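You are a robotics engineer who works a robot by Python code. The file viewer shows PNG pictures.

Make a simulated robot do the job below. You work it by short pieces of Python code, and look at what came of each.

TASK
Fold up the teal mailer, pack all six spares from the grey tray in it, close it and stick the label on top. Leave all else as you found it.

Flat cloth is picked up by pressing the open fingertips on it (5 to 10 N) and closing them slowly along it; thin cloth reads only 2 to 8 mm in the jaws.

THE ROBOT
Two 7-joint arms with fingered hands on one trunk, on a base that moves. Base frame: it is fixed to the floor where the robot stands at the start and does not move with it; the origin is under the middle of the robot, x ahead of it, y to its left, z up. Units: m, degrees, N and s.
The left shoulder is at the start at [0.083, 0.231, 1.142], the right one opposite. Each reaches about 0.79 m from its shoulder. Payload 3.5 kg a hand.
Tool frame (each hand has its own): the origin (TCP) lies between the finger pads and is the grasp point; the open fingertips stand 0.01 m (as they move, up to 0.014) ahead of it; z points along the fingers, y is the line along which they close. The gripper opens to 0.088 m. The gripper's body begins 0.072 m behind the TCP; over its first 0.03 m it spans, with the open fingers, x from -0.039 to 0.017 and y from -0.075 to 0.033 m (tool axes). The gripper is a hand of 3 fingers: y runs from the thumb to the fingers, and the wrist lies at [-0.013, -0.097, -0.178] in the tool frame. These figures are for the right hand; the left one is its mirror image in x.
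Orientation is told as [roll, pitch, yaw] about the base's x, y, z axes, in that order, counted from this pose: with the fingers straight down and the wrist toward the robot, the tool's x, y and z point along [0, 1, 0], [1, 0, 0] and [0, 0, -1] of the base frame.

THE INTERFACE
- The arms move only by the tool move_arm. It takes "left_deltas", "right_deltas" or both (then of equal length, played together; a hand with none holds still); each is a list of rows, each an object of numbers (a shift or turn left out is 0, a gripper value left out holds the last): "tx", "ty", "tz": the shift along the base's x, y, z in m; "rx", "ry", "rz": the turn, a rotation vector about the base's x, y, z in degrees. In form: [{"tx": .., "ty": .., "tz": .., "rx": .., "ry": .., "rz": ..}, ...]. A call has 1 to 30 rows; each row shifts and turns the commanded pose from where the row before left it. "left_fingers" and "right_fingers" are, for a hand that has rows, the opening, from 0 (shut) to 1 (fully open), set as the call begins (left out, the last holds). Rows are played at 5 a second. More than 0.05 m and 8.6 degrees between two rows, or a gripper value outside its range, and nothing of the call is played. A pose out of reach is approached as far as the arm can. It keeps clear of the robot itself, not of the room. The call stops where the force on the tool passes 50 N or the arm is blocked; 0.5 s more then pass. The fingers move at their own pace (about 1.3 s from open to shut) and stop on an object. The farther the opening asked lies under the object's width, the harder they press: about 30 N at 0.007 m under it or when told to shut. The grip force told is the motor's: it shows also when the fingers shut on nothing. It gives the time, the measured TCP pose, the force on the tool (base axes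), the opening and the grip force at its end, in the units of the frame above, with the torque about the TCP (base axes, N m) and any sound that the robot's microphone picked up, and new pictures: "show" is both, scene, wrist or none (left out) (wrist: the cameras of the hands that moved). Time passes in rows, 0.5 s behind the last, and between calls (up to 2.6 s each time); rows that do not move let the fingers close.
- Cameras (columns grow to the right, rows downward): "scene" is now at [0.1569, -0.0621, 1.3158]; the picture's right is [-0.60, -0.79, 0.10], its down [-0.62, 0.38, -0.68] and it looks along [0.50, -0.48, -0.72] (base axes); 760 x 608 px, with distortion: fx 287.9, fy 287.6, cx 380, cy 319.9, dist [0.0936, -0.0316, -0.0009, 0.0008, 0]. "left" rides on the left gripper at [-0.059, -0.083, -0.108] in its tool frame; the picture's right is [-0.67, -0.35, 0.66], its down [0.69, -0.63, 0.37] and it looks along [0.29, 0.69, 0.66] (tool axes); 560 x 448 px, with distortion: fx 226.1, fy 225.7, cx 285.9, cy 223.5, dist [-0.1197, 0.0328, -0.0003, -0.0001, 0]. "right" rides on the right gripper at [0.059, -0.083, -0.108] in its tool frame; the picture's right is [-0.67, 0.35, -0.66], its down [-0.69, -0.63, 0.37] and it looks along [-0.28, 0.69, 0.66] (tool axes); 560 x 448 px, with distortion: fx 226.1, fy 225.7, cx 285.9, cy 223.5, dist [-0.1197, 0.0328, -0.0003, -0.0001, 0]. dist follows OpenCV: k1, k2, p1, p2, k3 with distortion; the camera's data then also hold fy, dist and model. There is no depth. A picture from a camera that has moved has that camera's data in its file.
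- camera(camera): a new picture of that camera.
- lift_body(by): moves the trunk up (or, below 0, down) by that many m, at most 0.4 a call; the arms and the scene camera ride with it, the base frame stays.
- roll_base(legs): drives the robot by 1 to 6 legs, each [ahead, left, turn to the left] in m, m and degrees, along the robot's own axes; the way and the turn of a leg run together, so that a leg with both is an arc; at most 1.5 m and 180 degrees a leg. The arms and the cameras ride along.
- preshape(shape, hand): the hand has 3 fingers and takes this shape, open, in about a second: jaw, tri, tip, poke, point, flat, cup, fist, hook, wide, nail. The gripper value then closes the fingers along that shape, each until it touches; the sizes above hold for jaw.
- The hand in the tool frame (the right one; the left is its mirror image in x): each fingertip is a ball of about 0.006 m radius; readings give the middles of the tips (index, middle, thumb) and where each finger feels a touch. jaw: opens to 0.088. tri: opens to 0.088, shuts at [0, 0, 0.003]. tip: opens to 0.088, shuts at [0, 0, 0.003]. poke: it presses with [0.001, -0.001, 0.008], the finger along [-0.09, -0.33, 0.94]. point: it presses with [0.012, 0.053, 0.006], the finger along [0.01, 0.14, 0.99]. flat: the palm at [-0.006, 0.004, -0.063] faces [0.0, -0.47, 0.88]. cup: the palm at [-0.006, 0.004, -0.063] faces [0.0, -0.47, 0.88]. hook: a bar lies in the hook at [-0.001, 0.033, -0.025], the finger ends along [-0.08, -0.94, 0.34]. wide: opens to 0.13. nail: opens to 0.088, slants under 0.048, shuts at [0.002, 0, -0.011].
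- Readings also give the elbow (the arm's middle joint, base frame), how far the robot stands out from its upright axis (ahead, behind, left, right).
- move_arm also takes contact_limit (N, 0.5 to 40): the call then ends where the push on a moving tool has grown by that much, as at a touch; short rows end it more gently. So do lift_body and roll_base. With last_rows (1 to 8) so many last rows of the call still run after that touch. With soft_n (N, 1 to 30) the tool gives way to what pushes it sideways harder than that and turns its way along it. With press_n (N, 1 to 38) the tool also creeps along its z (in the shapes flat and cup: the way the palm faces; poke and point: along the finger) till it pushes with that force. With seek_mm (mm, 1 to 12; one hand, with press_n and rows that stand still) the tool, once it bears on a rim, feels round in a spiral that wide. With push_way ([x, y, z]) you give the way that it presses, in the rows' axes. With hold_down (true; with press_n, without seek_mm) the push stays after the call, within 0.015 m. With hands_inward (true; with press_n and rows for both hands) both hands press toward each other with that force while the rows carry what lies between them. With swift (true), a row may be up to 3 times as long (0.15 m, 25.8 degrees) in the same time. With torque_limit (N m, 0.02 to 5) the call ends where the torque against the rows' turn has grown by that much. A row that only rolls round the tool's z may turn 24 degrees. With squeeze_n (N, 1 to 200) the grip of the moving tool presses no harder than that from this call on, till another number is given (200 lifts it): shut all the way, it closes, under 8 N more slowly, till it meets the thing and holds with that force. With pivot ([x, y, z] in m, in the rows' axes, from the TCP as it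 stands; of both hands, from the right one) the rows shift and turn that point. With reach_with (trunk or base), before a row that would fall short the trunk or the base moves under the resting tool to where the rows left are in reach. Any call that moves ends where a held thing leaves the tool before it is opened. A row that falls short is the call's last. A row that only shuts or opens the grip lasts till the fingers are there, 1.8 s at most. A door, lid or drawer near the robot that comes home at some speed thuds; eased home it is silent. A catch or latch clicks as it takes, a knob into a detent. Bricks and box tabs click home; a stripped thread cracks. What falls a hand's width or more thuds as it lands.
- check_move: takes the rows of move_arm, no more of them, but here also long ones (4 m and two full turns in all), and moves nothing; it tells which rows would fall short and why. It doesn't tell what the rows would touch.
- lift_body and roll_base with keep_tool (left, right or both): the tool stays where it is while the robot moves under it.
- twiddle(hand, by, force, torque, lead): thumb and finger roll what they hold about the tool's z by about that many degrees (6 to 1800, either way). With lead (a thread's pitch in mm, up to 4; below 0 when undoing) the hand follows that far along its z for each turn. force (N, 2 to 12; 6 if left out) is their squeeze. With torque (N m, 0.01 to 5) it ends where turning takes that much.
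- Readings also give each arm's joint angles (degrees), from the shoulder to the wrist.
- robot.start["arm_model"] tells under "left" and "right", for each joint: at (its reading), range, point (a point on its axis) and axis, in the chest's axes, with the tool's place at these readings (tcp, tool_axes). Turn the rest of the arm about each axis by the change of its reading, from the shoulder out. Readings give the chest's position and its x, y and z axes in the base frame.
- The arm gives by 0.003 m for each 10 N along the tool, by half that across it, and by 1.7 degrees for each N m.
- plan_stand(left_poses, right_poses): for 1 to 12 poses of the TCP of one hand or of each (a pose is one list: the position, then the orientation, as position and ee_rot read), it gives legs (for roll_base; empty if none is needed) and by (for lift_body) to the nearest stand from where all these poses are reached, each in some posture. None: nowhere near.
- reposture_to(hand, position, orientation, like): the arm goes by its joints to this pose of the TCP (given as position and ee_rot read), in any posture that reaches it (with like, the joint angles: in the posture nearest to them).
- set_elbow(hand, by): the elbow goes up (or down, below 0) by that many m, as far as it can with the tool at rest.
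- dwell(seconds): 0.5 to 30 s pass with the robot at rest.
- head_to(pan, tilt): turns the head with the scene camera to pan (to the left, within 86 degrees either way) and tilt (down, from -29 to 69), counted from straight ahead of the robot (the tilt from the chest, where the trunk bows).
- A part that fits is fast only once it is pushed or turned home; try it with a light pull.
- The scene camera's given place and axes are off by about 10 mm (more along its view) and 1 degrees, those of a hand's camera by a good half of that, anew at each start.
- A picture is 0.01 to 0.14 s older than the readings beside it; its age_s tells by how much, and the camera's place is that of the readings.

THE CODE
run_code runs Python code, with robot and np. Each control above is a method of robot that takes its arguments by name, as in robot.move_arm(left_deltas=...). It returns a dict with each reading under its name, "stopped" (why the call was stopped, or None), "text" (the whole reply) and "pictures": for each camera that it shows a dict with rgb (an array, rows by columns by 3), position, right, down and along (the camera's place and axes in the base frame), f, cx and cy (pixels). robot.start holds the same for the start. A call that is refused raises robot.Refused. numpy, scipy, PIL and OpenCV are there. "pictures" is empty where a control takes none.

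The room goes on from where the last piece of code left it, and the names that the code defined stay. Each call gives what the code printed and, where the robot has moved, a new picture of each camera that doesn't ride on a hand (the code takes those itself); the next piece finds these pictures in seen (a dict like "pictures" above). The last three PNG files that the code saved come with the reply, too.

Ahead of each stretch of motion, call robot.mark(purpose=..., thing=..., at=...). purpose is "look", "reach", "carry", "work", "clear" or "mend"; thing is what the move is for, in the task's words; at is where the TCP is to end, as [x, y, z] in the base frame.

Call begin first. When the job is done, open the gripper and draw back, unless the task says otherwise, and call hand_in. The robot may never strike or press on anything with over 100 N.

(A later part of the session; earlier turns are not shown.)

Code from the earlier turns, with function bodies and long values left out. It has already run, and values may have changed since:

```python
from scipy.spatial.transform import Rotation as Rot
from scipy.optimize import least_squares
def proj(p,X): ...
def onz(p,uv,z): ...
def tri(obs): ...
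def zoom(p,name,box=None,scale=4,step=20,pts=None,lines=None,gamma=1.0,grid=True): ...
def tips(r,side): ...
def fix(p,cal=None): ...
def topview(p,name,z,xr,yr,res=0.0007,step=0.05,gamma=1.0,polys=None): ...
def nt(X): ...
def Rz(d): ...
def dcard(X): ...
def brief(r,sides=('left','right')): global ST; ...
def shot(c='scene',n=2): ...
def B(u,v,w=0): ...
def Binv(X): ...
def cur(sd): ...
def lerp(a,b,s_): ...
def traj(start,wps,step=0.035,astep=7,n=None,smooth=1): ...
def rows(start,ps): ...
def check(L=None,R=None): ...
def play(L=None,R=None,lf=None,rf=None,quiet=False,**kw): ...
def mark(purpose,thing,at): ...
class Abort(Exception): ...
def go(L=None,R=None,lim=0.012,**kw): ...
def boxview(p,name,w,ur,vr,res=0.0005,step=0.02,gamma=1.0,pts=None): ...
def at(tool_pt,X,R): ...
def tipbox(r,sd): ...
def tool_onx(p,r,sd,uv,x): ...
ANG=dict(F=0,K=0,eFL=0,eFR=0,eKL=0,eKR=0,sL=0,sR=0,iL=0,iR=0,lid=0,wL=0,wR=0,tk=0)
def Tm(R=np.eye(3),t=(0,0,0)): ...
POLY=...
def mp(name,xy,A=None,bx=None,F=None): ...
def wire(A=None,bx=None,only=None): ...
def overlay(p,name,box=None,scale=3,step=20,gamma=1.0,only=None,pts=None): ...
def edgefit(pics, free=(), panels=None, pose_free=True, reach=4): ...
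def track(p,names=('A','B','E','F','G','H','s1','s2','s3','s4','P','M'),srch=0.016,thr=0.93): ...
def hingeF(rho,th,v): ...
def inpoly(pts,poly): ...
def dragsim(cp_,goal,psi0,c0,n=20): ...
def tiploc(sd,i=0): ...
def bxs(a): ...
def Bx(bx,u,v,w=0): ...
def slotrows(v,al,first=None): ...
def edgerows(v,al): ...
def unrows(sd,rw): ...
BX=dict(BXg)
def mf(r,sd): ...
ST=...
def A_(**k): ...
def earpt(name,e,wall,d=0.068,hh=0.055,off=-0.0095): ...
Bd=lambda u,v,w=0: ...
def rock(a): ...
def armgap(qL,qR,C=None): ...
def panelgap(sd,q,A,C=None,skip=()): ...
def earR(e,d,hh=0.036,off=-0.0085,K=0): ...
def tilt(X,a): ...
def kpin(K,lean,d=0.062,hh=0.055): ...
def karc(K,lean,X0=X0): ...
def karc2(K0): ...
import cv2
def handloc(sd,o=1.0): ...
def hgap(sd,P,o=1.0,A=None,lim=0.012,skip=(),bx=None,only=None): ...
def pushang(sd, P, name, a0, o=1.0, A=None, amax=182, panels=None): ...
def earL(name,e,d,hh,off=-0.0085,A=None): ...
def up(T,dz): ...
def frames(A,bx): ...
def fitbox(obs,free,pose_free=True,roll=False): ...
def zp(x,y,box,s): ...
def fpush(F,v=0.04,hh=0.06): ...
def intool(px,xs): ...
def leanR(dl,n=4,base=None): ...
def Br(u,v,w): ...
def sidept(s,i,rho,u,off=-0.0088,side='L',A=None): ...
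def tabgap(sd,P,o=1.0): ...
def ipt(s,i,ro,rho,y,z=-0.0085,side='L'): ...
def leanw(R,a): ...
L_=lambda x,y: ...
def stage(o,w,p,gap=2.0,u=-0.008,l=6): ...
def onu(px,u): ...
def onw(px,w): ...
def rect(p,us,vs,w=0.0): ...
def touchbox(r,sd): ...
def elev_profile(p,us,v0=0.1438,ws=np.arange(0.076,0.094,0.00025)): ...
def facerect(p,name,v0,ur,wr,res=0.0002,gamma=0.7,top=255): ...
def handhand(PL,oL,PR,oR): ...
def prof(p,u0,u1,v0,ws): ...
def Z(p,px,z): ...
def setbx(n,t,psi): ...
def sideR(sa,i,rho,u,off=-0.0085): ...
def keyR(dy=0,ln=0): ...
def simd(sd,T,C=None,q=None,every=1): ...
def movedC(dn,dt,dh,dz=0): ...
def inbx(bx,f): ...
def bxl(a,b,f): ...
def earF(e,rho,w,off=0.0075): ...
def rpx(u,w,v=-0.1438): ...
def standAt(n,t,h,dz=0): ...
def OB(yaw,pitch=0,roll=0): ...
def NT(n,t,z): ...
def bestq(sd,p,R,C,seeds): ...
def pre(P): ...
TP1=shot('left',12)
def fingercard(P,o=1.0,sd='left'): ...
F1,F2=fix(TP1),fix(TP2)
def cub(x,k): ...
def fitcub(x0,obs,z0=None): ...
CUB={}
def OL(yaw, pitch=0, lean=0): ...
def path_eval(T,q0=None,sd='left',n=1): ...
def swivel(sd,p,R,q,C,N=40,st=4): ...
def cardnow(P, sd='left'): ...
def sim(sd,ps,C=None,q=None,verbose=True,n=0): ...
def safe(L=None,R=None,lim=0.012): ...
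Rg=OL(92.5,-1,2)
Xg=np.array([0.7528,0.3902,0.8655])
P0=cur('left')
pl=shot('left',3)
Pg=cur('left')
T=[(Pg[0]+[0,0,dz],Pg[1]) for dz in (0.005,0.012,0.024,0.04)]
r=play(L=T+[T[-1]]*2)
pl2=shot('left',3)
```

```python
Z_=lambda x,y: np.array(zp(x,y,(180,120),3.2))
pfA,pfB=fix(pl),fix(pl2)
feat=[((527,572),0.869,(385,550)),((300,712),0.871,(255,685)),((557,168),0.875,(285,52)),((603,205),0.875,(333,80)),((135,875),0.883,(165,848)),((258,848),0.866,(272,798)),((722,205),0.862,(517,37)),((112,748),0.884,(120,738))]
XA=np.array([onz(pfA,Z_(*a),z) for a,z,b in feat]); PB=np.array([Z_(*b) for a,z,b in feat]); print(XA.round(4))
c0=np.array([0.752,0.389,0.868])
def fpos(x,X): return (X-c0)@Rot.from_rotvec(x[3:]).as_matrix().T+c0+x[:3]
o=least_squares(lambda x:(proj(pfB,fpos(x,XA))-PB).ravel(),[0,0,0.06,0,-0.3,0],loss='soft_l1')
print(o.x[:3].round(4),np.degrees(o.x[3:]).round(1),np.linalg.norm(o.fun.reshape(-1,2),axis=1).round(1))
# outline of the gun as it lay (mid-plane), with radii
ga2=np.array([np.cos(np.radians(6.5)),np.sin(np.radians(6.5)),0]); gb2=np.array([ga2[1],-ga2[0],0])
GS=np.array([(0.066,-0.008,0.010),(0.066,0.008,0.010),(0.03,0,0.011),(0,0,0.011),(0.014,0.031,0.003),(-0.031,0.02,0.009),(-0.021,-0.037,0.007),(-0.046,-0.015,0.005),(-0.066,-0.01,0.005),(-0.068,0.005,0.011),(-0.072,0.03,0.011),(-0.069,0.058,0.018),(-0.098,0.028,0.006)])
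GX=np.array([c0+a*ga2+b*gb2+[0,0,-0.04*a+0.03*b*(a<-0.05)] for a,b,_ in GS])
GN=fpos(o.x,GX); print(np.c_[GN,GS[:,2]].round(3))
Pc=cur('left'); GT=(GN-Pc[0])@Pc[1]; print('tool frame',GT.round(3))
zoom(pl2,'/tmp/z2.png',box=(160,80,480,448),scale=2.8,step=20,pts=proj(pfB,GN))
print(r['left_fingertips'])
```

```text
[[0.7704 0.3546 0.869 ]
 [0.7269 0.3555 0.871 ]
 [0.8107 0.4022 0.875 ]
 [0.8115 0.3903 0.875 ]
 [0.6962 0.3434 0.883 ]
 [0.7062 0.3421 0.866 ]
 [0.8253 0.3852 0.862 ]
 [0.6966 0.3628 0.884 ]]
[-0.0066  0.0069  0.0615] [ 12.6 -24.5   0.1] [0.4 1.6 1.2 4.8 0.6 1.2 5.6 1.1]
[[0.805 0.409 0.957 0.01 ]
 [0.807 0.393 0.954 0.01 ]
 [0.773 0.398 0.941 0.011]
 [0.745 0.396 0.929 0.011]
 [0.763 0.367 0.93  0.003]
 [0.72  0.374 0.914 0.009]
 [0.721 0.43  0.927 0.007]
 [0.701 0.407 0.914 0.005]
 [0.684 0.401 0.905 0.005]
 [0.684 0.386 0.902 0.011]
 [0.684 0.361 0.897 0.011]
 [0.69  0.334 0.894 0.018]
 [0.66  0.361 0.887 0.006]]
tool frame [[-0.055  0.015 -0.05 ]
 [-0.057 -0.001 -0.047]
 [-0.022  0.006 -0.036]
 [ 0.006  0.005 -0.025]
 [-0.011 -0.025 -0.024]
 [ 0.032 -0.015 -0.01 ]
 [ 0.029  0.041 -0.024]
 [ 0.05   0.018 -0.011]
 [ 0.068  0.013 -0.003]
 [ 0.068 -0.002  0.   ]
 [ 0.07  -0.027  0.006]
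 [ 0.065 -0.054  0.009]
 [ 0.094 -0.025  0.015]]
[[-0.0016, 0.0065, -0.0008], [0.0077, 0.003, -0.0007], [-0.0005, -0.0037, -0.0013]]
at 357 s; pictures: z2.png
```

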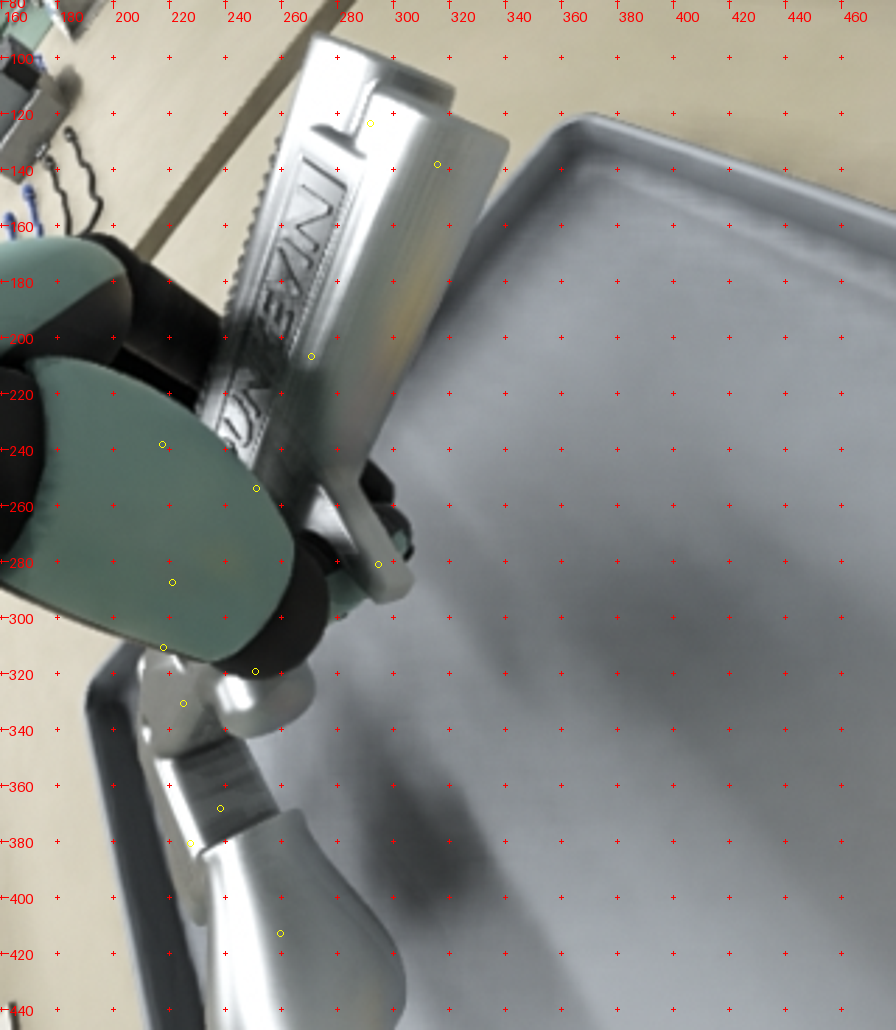

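```python
ps=shot('scene',6); zoom(ps,'/tmp/z1.png',box=(195,130,405,345),scale=5,step=20,gamma=0.8,lines=[proj(fix(ps),w) for w in wire()])
def heldgap(P,HT,HR,A=None):
    X=P[0]+HT@P[1].T; out={'card':round(float((dcard(X)-HR).min()),3)}; F=frames(A or ANG,BX)
    for k in POLY:
        Y=(X-F[k][:3,3])@F[k][:3,:3]; Pl=(np.array(POLY[k])*1000).astype(np.float32)
        d=np.array([np.hypot(max(0,-cv2.pointPolygonTest(Pl,(float(y[0]*1000),float(y[1]*1000)),True))/1000,y[2]+0.0012) for y in Y])-HR-0.0012
        if d.min()<0.03: out[k]=round(float(d.min()),3)
    return out
Pc=cur('left')
Rpl=Rz(BX['psi']-90-6.5)@Pc[1]
Ppl=(B(0.033,0.008,0.028),Rpl)
print(Binv(Ppl[0]+GT@Rpl.T).round(3))
def yawR(R,a): return Rz(a)@R
dY=BX['psi']-96.5
W=[(Pc[0]+[-0.01,-0.01,0.11],yawR(Pc[1],-8)),(NT(0.77,0.05,1.11),yawR(Pc[1],dY*0.42)),(NT(0.68,-0.21,1.135),yawR(Pc[1],dY*0.78)),(B(-0.02,0.03,0.19),yawR(Pc[1],dY*0.98)),(B(0.028,0.008,0.10),Rpl)]
T=traj(Pc,W,step=0.035,astep=7.5)
q=np.array(ST['left_joint angles'],float)
for k,P in enumerate(T+[Ppl]):
    q=sim('left',[P],q=q,verbose=False); print(k,nt(P[0]),q.round(0),sim.worst['card'],heldgap(P,GT,GS[:,2]),hgap('left',P,0.1,lim=0.03),panelgap('left',q,ANG))
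```

```text
[[ 0.045 -0.046  0.08 ]
 [ 0.029 -0.047  0.078]
 [ 0.038 -0.013  0.065]
 [ 0.039  0.014  0.053]
 [ 0.008  0.     0.053]
 [ 0.02   0.042  0.037]
 [ 0.076  0.035  0.05 ]
 [ 0.055  0.057  0.037]
 [ 0.051  0.075  0.028]
 [ 0.036  0.076  0.025]
 [ 0.011  0.079  0.02 ]
 [-0.017  0.076  0.017]
 [ 0.014  0.103  0.01 ]]
0 [0.803 0.259 0.939] [  56.   86. -104.   65.  101.  -72.  147.] 0.116 {'card': 0.238} {} {}
1 [0.799 0.256 0.974] [  60.   92. -103.   72.   99.  -75.  147.] 0.136 {'card': 0.217} {} {}
2 [0.795 0.243 1.005] [  64.   97. -102.   80.   97.  -78.  147.] 0.148 {'card': 0.194} {} {}
3 [0.791 0.221 1.03 ] [  67.  100. -101.   87.   94.  -81.  145.] 0.157 {'card': 0.174} {} {}
4 [0.787 0.193 1.043] [ 70. 102. -99.  92.  91. -82. 143.] 0.157 {'card': 0.16} {} {}
5 [0.784 0.164 1.057] [ 72. 102. -98.  96.  89. -83. 140.] 0.156 {'card': 0.147} {} {}
6 [0.78  0.135 1.07 ] [ 73. 103. -96. 100.  87. -83. 136.] 0.152 {'card': 0.136} {} {}
7 [0.777 0.106 1.084] [ 75. 103. -95. 103.  86. -83. 132.] 0.15 {'card': 0.128} {} {}
8 [0.773 0.077 1.097] [ 77. 102. -93. 105.  86. -82. 127.] 0.151 {'card': 0.122} {} {}
9 [0.766 0.045 1.106] [ 78. 101. -92. 107.  85. -82. 123.] 0.147 {'card': 0.113} {} {}
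10 [0.757 0.012 1.114] [ 80.  99. -91. 109.  85. -81. 120.] 0.139 {'card': 0.104} {} {}
11 [ 0.745 -0.021  1.117] [ 81.  97. -90. 111.  84. -81. 117.] 0.13 {'card': 0.093} {} {}
12 [ 0.734 -0.054  1.12 ] [ 81.  94. -89. 111.  84. -80. 114.] 0.121 {'card': 0.083} {} {}
13 [ 0.723 -0.086  1.123] [ 82.  91. -88. 112.  84. -79. 111.] 0.109 {'card': 0.074} {} {}
14 [ 0.711 -0.119  1.126] [ 83.  87. -87. 111.  84. -78. 107.] 0.101 {'card': 0.065} {} {}
15 [ 0.7   -0.152  1.129] [ 84.  83. -86. 110.  84. -76. 102.] 0.102 {'card': 0.057} {} {}
16 [ 0.688 -0.185  1.132] [ 85.  79. -85. 108.  84. -74.  97.] 0.109 {'card': 0.049} {} {}
17 [ 0.672 -0.215  1.127] [ 85.  75. -85. 107.  84. -73.  95.] 0.116 {'card': 0.044} {} {}
18 [ 0.654 -0.243  1.119] [ 85.  71. -84. 105.  82. -72.  93.] 0.126 {'card': 0.049} {} {}
19 [ 0.633 -0.269  1.106] [ 84.  66. -85. 105.  80. -71.  93.] 0.13 {'card': 0.062} {} {}
20 [ 0.613 -0.294  1.094] [ 84.  61. -85. 103.  78. -70.  92.] 0.138 {'card': 0.083} {} {}
21 [ 0.593 -0.32   1.081] [ 83.  57. -85. 101.  77. -69.  91.] 0.145 {'card': 0.105} {} {}
22 [ 0.573 -0.345  1.069] [ 83.  51. -85.  98.  75. -67.  89.] 0.14 {'card': 0.129} {} {}
23 [ 0.553 -0.371  1.056] [ 82.  46. -85.  94.  74. -66.  86.] 0.136 {'card': 0.153} {} {}
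24 [ 0.539 -0.395  1.037] [ 81.  41. -85.  89.  73. -63.  83.] 0.126 {'card': 0.176} {} {}
25 [ 0.532 -0.417  1.012] [ 80.  35. -86.  82.  71. -59.  78.] 0.113 {'card': 0.196} {} {}
26 [ 0.534 -0.435  0.982] [ 77.  30. -86.  73.  69. -55.  73.] 0.098 {'card': 0.212} {} {}
27 [ 0.537 -0.452  0.952] [ 75.  24. -86.  63.  69. -49.  66.] 0.09 {'card': 0.229, 'lid': 0.02, 'tL': 0.025, 'iL': 0.024} {} {}
28 [ 0.539 -0.456  0.88 ] [ 69.  15. -88.  46.  67. -39.  57.] 0.083 {'card': 0.234, 'base': -0.001, 'K': 0.009, 'lid': 0.028, 'iL': 0.024} {'base': (19.0, 'middle0'), 'K': (15.5, 'middle60'), 'lid': (15.5, 'middle60')} {}
at 357 s; pictures: z1.png
```

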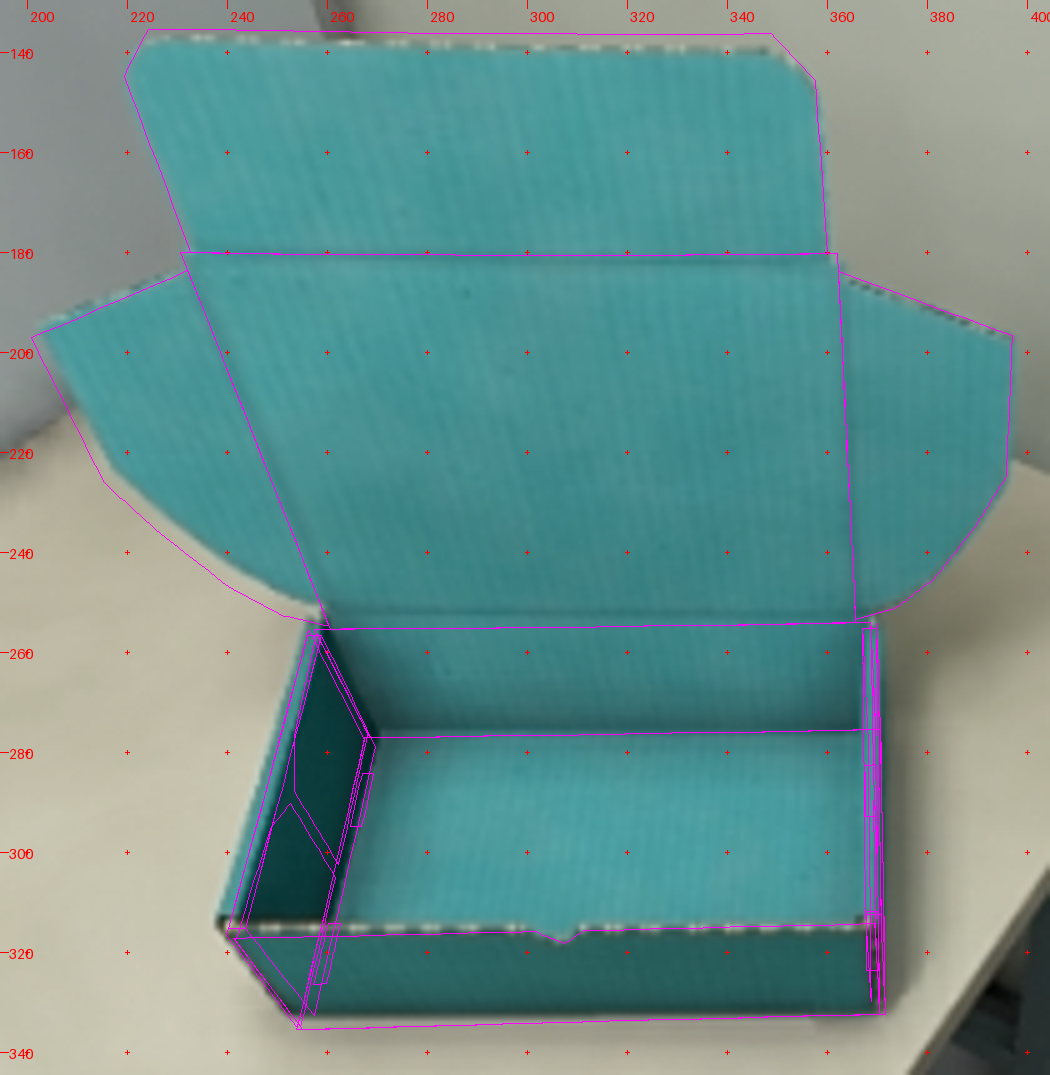

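```python
import inspect, linecache
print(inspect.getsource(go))
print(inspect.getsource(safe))
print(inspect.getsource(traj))
print(len(T), cur('left'))
print(T[0],T[-1])
print(Ppl, Rpl)
ks=sorted([k for k in linecache.cache if str(k).startswith('code')], key=lambda k:int(k[4:]) if k[4:].isdigit() else 0)
print(ks[-5:])
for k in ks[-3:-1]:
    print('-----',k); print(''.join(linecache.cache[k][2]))
```

```text
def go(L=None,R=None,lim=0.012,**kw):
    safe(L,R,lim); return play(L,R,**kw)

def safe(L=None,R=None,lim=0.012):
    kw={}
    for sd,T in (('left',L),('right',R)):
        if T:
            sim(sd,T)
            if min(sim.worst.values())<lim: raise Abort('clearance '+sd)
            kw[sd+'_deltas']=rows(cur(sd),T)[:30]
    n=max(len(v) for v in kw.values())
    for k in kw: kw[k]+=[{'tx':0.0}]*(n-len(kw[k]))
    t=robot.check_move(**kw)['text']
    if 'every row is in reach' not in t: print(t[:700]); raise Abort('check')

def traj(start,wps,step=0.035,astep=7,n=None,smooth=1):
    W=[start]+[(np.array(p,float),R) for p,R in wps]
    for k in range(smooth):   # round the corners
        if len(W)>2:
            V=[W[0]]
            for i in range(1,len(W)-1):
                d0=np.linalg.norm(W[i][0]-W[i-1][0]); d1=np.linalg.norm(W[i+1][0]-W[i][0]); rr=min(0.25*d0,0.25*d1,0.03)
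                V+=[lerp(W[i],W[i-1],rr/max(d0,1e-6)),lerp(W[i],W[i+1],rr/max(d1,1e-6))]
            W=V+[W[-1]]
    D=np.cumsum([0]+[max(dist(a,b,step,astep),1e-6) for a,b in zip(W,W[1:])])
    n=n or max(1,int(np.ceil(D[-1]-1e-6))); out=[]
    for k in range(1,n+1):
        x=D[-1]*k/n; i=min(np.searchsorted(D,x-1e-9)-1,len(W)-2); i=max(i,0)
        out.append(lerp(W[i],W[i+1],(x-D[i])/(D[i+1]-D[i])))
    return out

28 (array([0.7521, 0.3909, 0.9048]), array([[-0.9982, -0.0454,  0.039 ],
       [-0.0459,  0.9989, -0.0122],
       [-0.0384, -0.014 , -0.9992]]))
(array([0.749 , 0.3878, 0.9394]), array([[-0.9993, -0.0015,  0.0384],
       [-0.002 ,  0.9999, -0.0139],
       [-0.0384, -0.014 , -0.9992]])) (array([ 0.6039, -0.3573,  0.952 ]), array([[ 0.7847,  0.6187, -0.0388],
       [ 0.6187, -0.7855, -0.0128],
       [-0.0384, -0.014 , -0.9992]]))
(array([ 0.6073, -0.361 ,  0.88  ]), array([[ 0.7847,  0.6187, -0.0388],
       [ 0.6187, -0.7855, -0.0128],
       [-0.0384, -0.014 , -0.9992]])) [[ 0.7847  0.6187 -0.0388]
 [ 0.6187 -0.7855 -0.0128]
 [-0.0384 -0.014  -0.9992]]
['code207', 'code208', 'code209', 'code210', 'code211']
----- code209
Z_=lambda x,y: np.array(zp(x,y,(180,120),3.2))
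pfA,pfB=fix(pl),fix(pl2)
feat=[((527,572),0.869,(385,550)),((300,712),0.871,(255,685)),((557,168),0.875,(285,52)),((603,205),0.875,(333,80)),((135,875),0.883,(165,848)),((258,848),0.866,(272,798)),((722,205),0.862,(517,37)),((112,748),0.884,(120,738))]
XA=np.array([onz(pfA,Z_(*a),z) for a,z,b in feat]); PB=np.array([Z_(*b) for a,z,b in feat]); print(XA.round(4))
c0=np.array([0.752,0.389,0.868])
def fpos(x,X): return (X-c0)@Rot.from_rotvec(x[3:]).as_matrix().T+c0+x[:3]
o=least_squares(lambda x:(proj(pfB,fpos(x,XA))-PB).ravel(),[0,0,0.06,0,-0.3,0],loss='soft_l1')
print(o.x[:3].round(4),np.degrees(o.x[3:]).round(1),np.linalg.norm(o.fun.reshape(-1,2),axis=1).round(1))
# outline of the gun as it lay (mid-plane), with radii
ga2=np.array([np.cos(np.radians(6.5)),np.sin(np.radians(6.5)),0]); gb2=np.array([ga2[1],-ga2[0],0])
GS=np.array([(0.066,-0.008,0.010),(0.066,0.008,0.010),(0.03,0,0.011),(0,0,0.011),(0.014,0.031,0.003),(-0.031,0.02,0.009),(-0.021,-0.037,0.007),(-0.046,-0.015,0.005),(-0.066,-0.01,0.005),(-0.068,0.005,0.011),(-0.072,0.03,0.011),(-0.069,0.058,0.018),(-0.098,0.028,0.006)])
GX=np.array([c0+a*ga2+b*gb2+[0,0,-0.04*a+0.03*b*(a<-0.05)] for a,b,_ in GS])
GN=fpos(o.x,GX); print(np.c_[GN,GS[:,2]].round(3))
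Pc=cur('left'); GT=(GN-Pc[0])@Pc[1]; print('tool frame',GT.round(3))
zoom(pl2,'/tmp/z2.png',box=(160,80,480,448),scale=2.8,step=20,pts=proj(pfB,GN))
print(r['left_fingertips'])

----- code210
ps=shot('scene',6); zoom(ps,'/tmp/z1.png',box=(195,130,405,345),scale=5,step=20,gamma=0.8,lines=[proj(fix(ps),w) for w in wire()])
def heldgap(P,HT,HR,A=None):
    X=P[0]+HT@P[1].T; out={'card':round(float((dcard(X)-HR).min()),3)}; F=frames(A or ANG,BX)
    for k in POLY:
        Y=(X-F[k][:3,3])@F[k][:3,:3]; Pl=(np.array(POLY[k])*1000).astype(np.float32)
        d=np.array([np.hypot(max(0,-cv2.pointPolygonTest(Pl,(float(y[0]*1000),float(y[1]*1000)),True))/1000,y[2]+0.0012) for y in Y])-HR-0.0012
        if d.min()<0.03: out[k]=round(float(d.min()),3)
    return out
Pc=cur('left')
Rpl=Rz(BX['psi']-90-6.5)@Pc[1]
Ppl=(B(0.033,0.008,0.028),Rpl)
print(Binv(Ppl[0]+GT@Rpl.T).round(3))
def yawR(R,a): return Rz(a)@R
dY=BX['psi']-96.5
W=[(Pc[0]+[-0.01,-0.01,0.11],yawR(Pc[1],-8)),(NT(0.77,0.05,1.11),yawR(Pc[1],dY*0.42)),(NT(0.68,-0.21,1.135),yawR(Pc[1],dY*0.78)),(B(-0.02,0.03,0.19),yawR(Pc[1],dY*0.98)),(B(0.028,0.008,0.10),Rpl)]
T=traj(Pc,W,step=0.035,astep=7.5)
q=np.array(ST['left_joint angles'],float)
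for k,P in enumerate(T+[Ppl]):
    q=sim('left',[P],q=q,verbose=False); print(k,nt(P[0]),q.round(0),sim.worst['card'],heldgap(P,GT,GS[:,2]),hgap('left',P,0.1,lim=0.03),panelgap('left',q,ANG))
at 357 s; pictures: none, as the robot has not moved
```

```python
mark('carry','spray gun',Ppl[0])
r=go(L=T,show='both')
brief(r,['left'])
pl=r['pictures']['left']; ps=r['pictures']['scene']
from PIL import Image
Pc=cur('left')
zoom(pl,'/tmp/z1.png',box=(0,0,560,448),scale=2,step=40,lines=[proj(fix(pl),w) for w in wire()],pts=proj(fix(pl),Pc[0]+GT@Pc[1].T))
zoom(ps,'/tmp/z2.png',box=(250,120,560,400),scale=3.5,step=20,gamma=0.8,lines=[proj(fix(ps),w) for w in wire()],pts=proj(fix(ps),Pc[0]+GT@Pc[1].T))
```

```text
sim left 28 rows, err 0.000 margin 25 {'wall': 0.389, 'card': 0.09, 'table': 0.131, 'back': 0.162} [ 75.  24. -86.  63.  69. -49.  66.] [ 0.52 -0.    1.23]
t 363.1 stopped: None
  left [0.6026, -0.3618, 0.9499] [-2.4, 0.9, -52.1] F [-0.3, 0.1, -3.3] T [-0.06, 0.05, 0.0] gap 0.0127 29.9 jaw
    q [75.6, 24.6, -86.5, 63.5, 69.6, -49.0, 66.5] elb [0.5217, -0.0043, 1.2317] {'wall': 0.387, 'card': 0.091, 'table': 0.145, 'back': 0.447}
  >> left_touch: [[-0.0074, 0.0211, -0.0348], [0.0177, 0.0277, -0.0286], [0.0001, -0.0154, -0.0232]]
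  >> left joints allow a turn about the tool's z of: [20.0, -60.0]
    box left [0.0304 0.004  0.0979] miss mm [-1.3 -4.5 -2.1]
t 363.1 stopped: None
  left [0.6026, -0.3618, 0.9499] [-2.4, 0.9, -52.1] F [-0.3, 0.1, -3.3] T [-0.06, 0.05, 0.0] gap 0.0127 29.9 jaw
    q [75.6, 24.6, -86.5, 63.5, 69.6, -49.0, 66.5] elb [0.5217, -0.0043, 1.2317] {'wall': 0.387, 'card': 0.091, 'table': 0.145, 'back': 0.447}
  >> left_touch: [[-0.0074, 0.0211, -0.0348], [0.0177, 0.0277, -0.0286], [0.0001, -0.0154, -0.0232]]
  >> left joints allow a turn about the tool's z of: [20.0, -60.0]
Traceback (most recent call last):
  File "code212", line 7, in <module>
    zoom(pl,'/tmp/z1.png',box=(0,0,560,448),scale=2,step=40,lines=[proj(fix(pl),w) for w in wire()],pts=proj(fix(pl),Pc[0]+GT@Pc[1].T))
                                                                        ~~~^^^^
  File "code7", line 35, in fix
    c=(cal or CAL)[p['cam']]; R=Rof(p); q=dict(p)
                   ~^^^^^^^
KeyError: 'cam'
at 363 s; pictures: scene
```

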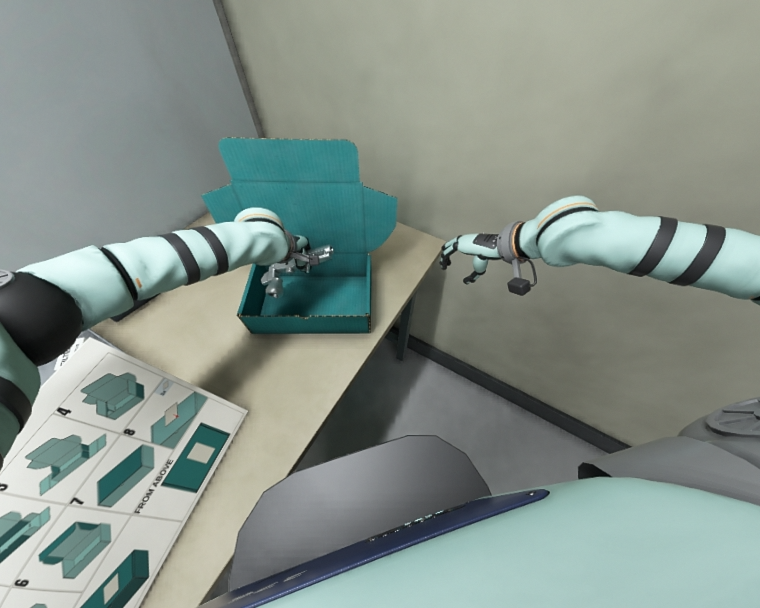

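```python
pl=shot('left',3); ps=shot('scene',4)
Pc=cur('left')
zoom(pl,'/tmp/z1.png',box=(0,0,560,448),scale=2,step=40,lines=[proj(fix(pl),w) for w in wire()],pts=proj(fix(pl),Pc[0]+GT@Pc[1].T))
zoom(ps,'/tmp/z2.png',box=(190,120,420,350),scale=4.2,step=20,gamma=0.8,lines=[proj(fix(ps),w) for w in wire()],pts=proj(fix(ps),Pc[0]+GT@Pc[1].T))
```

```text
at 363 s; pictures: z1.png, z2.png
```

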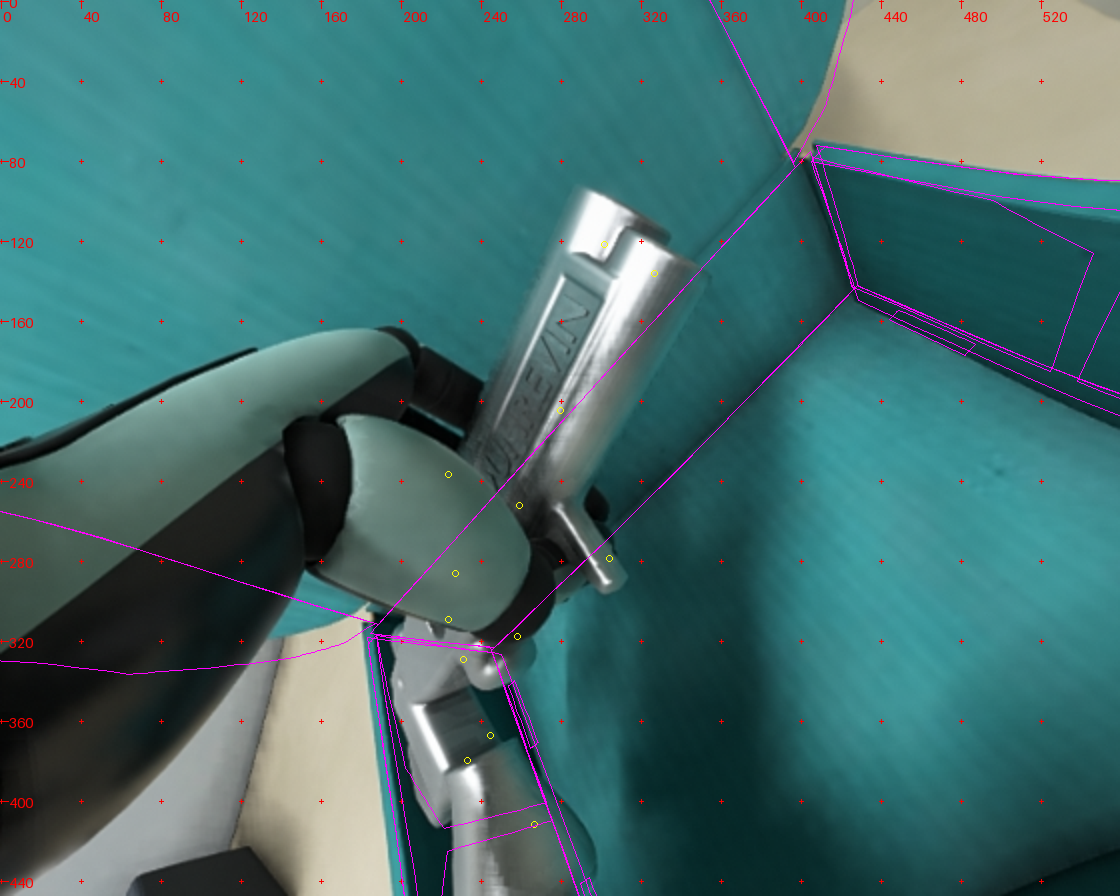

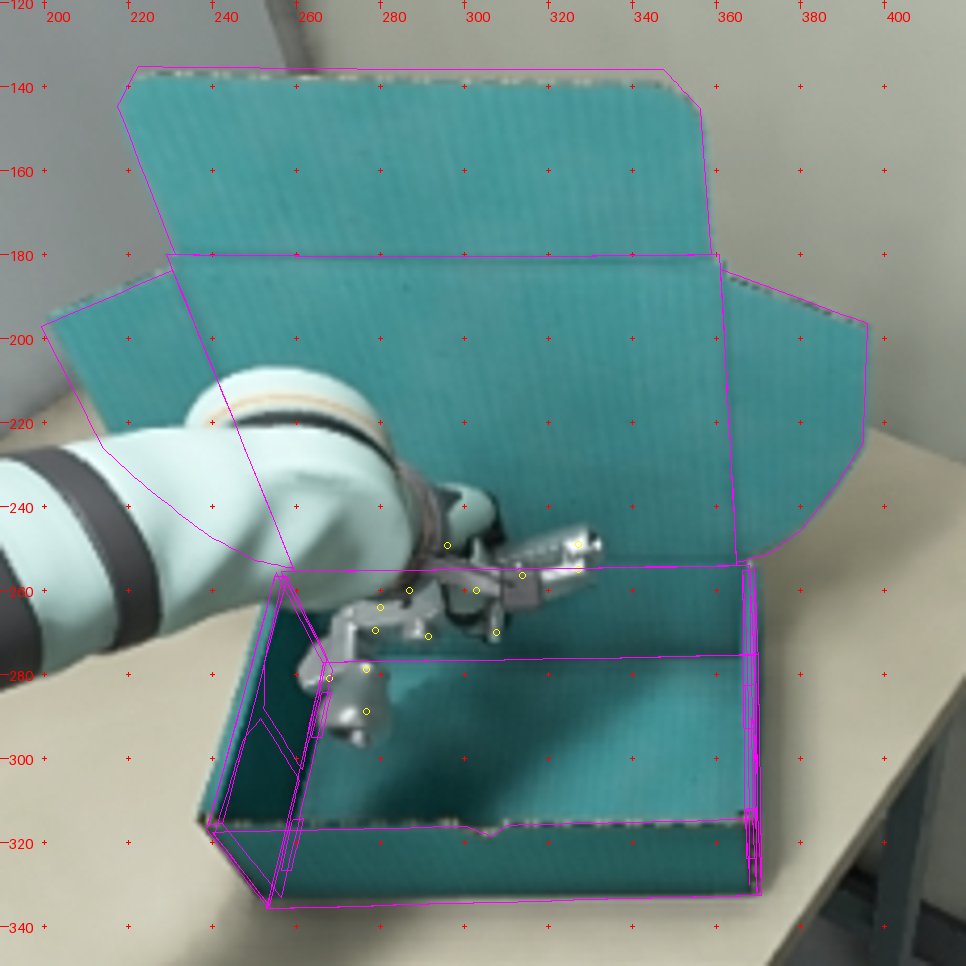

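```python
Pc=cur('left')
for w in (0.045,0.028,0.011):
    P=(B(0.031,0.006,w),Rpl); print(w,heldgap(P,GT,GS[:,2]),hgap('left',P,0.15,lim=0.03),hgap('left',P,0.5,lim=0.03))
mark('carry','spray gun',B(0.031,0.006,0.012))
r=go(L=traj(Pc,[(B(0.031,0.006,0.042),Rpl)],step=0.02))
r=go(L=traj(cur('left'),[(B(0.031,0.006,0.012),Rpl)],step=0.005),contact_limit=7)
pl=shot('left',3); ps=shot('scene',4)
Pc=cur('left')
zoom(pl,'/tmp/z1.png',box=(0,0,560,448),scale=2,step=40,lines=[proj(fix(pl),w) for w in wire()],pts=proj(fix(pl),Pc[0]+GT@Pc[1].T))
zoom(ps,'/tmp/z2.png',box=(190,120,420,350),scale=4.2,step=20,gamma=0.8,lines=[proj(fix(ps),w) for w in wire()],pts=proj(fix(ps),Pc[0]+GT@Pc[1].T))
```

```text
0.045 {'card': 0.232, 'base': 0.016, 'K': 0.011, 'lid': 0.016, 'iL': 0.026} {'K': (18.8, 'middle45'), 'lid': (18.8, 'middle45')} {'K': (15.9, 'middle40'), 'lid': (15.9, 'middle40')}
0.028 {'card': 0.233, 'base': -0.001, 'K': 0.011, 'lid': 0.029, 'iL': 0.026} {'base': (19.0, 'middle0'), 'K': (17.4, 'middle55'), 'lid': (17.5, 'middle60')} {'base': (18.8, 'middle0'), 'K': (16.0, 'middle40'), 'lid': (16.8, 'middle55')}
0.011 {'card': 0.234, 'base': -0.018, 'K': 0.012, 'iL': 0.027} {'base': (2.0, 'middle0'), 'K': (17.5, 'middle60'), 'lid': (20.7, 'knuck')} {'base': (1.8, 'middle0'), 'K': (16.1, 'middle40'), 'lid': (20.7, 'knuck')}
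sim left 3 rows, err 0.000 margin 41 {'wall': 0.384, 'card': 0.081, 'table': 0.085, 'back': 0.457} [ 71.  18. -88.  51.  66. -41.  61.] [ 0.5  -0.02  1.19]
t 364.7 stopped: None
  left [0.6059, -0.3579, 0.8955] [-1.8, 0.7, -51.5] F [-0.1, -0.2, -2.9] T [-0.12, 0.04, -0.02] gap 0.0127 29.9 jaw
    q [70.5, 19.4, -87.3, 54.3, 64.3, -43.0, 63.7] elb [0.5049, -0.017, 1.1986] {'wall': 0.389, 'card': 0.076, 'table': 0.09, 'back': 0.458}
  >> left_touch: [[-0.0081, 0.0209, -0.034], [0.0181, 0.0287, -0.0282], [-0.0011, -0.016, -0.0226]]
  >> left joints allow a turn about the tool's z of: [10.0, -50.0]
    box left [0.0298 0.009  0.0435] miss mm [1.4 3.  1.5]
sim left 7 rows, err 0.000 margin 36 {'wall': 0.385, 'card': 0.078, 'table': 0.055, 'back': 0.458} [ 68.  13. -88.  43.  66. -37.  56.] [ 0.48 -0.03  1.18]
t 366.8 stopped: None
  left [0.6056, -0.3582, 0.8645] [-1.9, 1.1, -51.9] F [-0.6, 0.2, -2.2] T [0.11, 0.04, 0.04] gap 0.0114 30.7 jaw
    q [67.8, 14.4, -87.3, 45.0, 65.6, -38.2, 56.9] elb [0.4846, -0.0272, 1.1774] {'wall': 0.387, 'card': 0.081, 'table': 0.059, 'back': 0.458}
  >> left_touch: [[-0.0084, 0.0203, -0.0336], [0.0159, 0.0298, -0.0322], [-0.0007, -0.0152, -0.0265]]
  >> left joints allow a turn about the tool's z of: [0.0, -40.0]
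    box left [0.0298 0.0086 0.0125] miss mm [1.1 2.7 0.5]
at 367 s; pictures: scene, z1.png, z2.png
```

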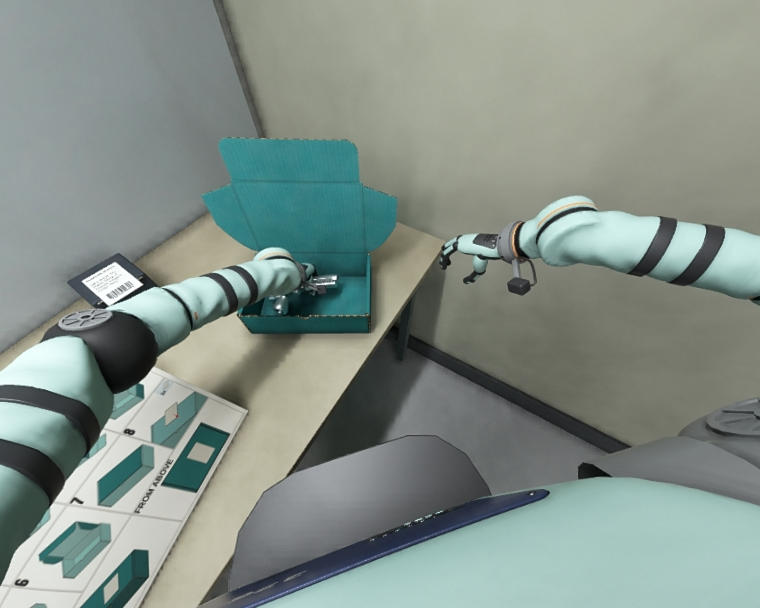

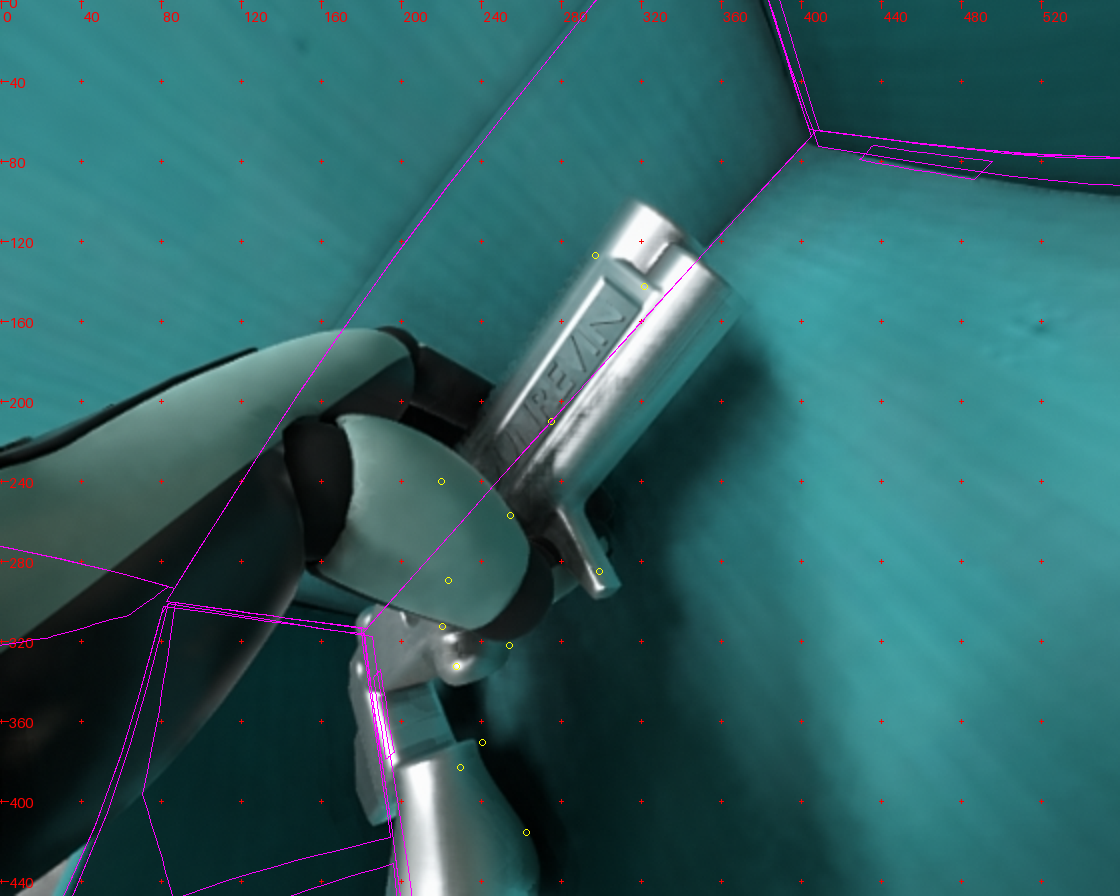

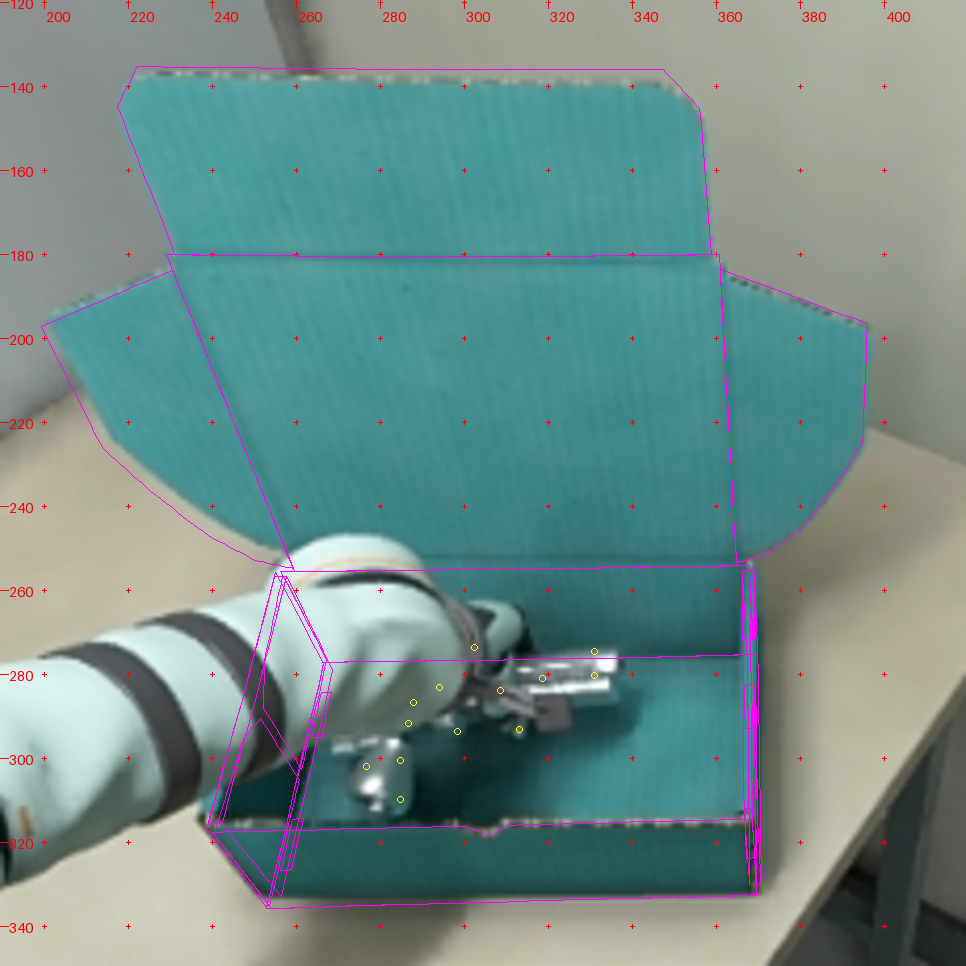

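```python
mark('clear','spray gun',B(0.028,0.008,0.12))
r=robot.move_arm(left_deltas=[{'tx':0.0}]*3,left_fingers=0.55); brief(r,['left'])
pl=shot('left',3); ps=shot('scene',4)
zoom(pl,'/tmp/z1.png',box=(0,0,560,448),scale=2,step=40,lines=[proj(fix(pl),w) for w in wire()])
zoom(ps,'/tmp/z2.png',box=(190,120,420,350),scale=4.2,step=20,gamma=0.8,lines=[proj(fix(ps),w) for w in wire()])
```

```text
t 368.6 stopped: None
  left [0.6051, -0.3594, 0.8646] [-2.2, 0.8, -51.8] F [-0.4, 0.3, 0.3] T [0.01, 0.03, -0.02] gap 0.0485 0.1 jaw
    q [67.7, 14.4, -87.3, 45.0, 65.1, -37.9, 57.1] elb [0.4854, -0.0278, 1.177] {'wall': 0.388, 'card': 0.081, 'table': 0.058, 'back': 0.458}
  >> left_mean force: [0.08, -0.16, -1.21]
  >> right_mean force: [-0.2, 0.07, 0.0]
  >> left joints allow a turn about the tool's z of: [0.0, -40.0]
at 369 s; pictures: scene, z1.png, z2.png
```

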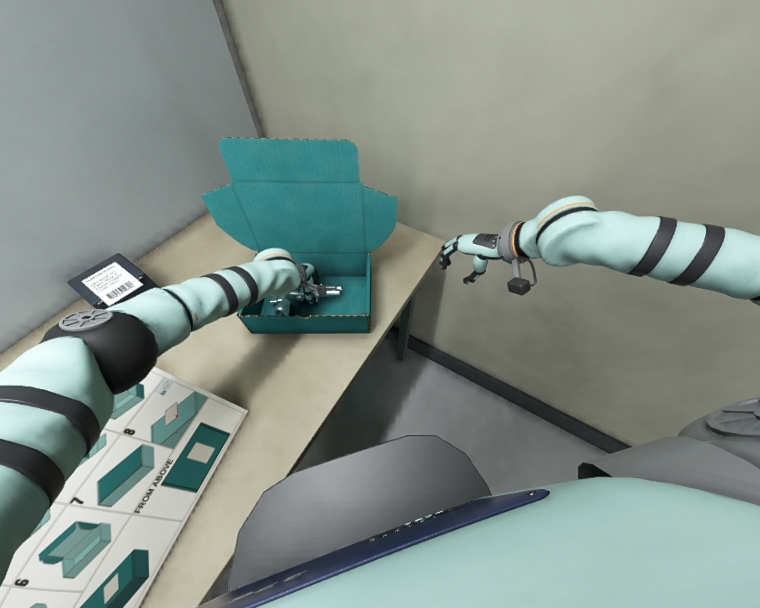

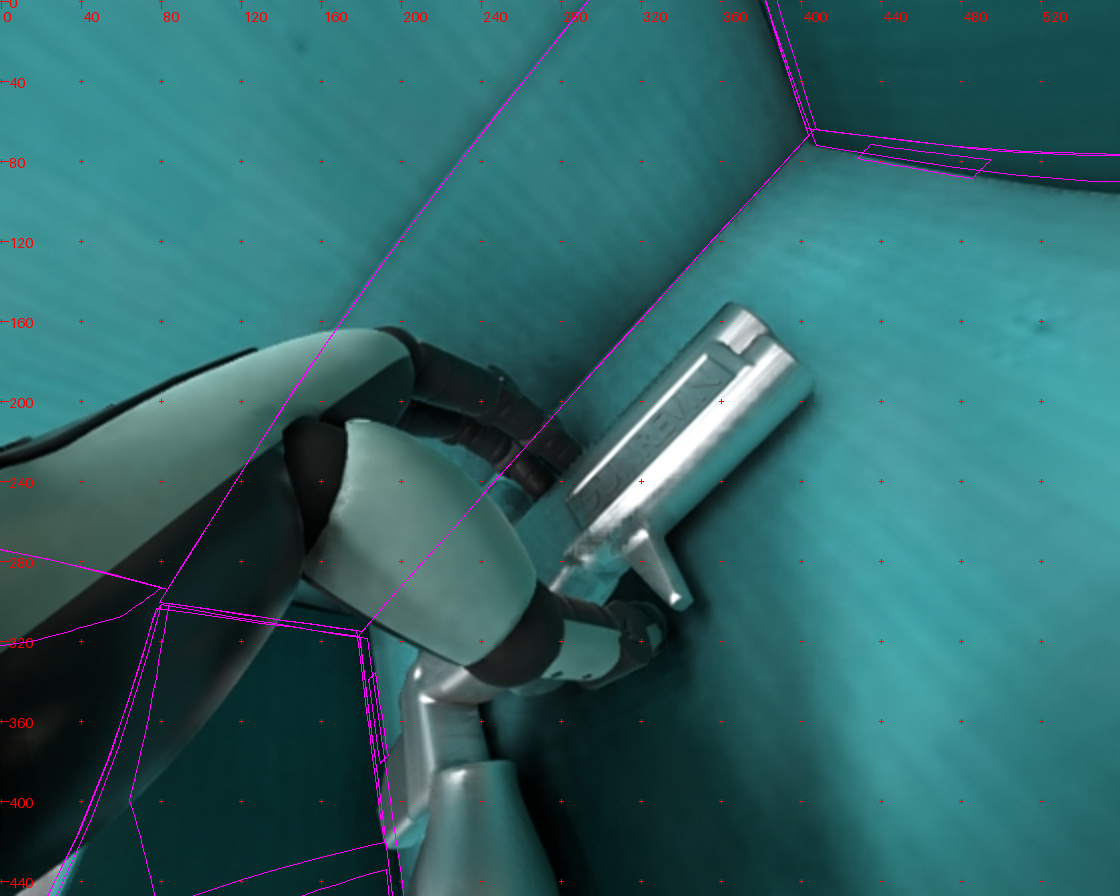

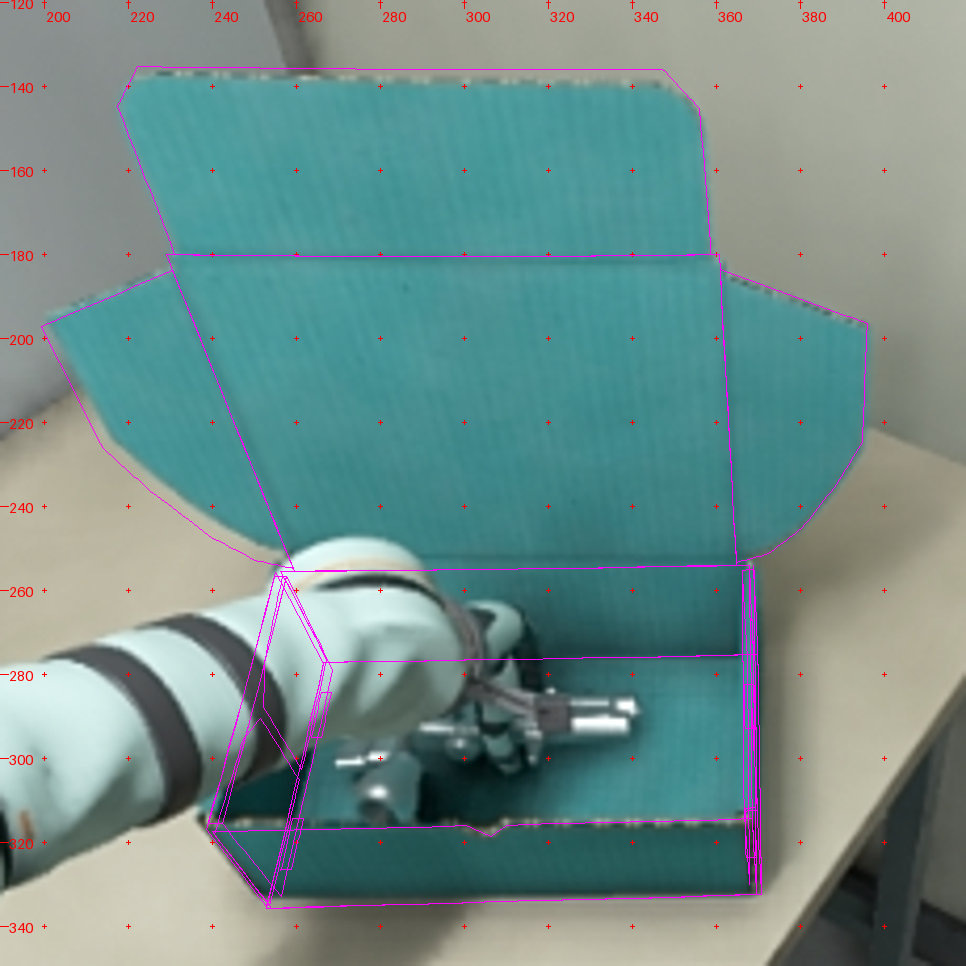

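```python
print(CUB)
topview(TP1,'/tmp/z1.png',0.88,(0.55,1.0),(-0.12,0.5),0.0006,0.05)
```

```text
{'seals': array([ 0.8216,  0.2558, 11.7256,  0.0403,  0.0497,  0.8731,  0.8561]), 'aircap': array([ 0.7599,  0.1858, 45.719 ,  0.0476,  0.047 ,  0.8917,  0.8547]), 'nozzle': array([0.6646, 0.212 , 3.3575, 0.0352, 0.0353, 0.8925, 0.8569]), 'filters': array([ 0.8574,  0.0972, 56.05  ,  0.04  ,  0.0699,  0.8823,  0.8585]), 'needle': array([ 0.7405,  0.11  , 11.    ,  0.09  ,  0.022 ,  0.874 ,  0.855 ])}
at 369 s; pictures: z1.png
```

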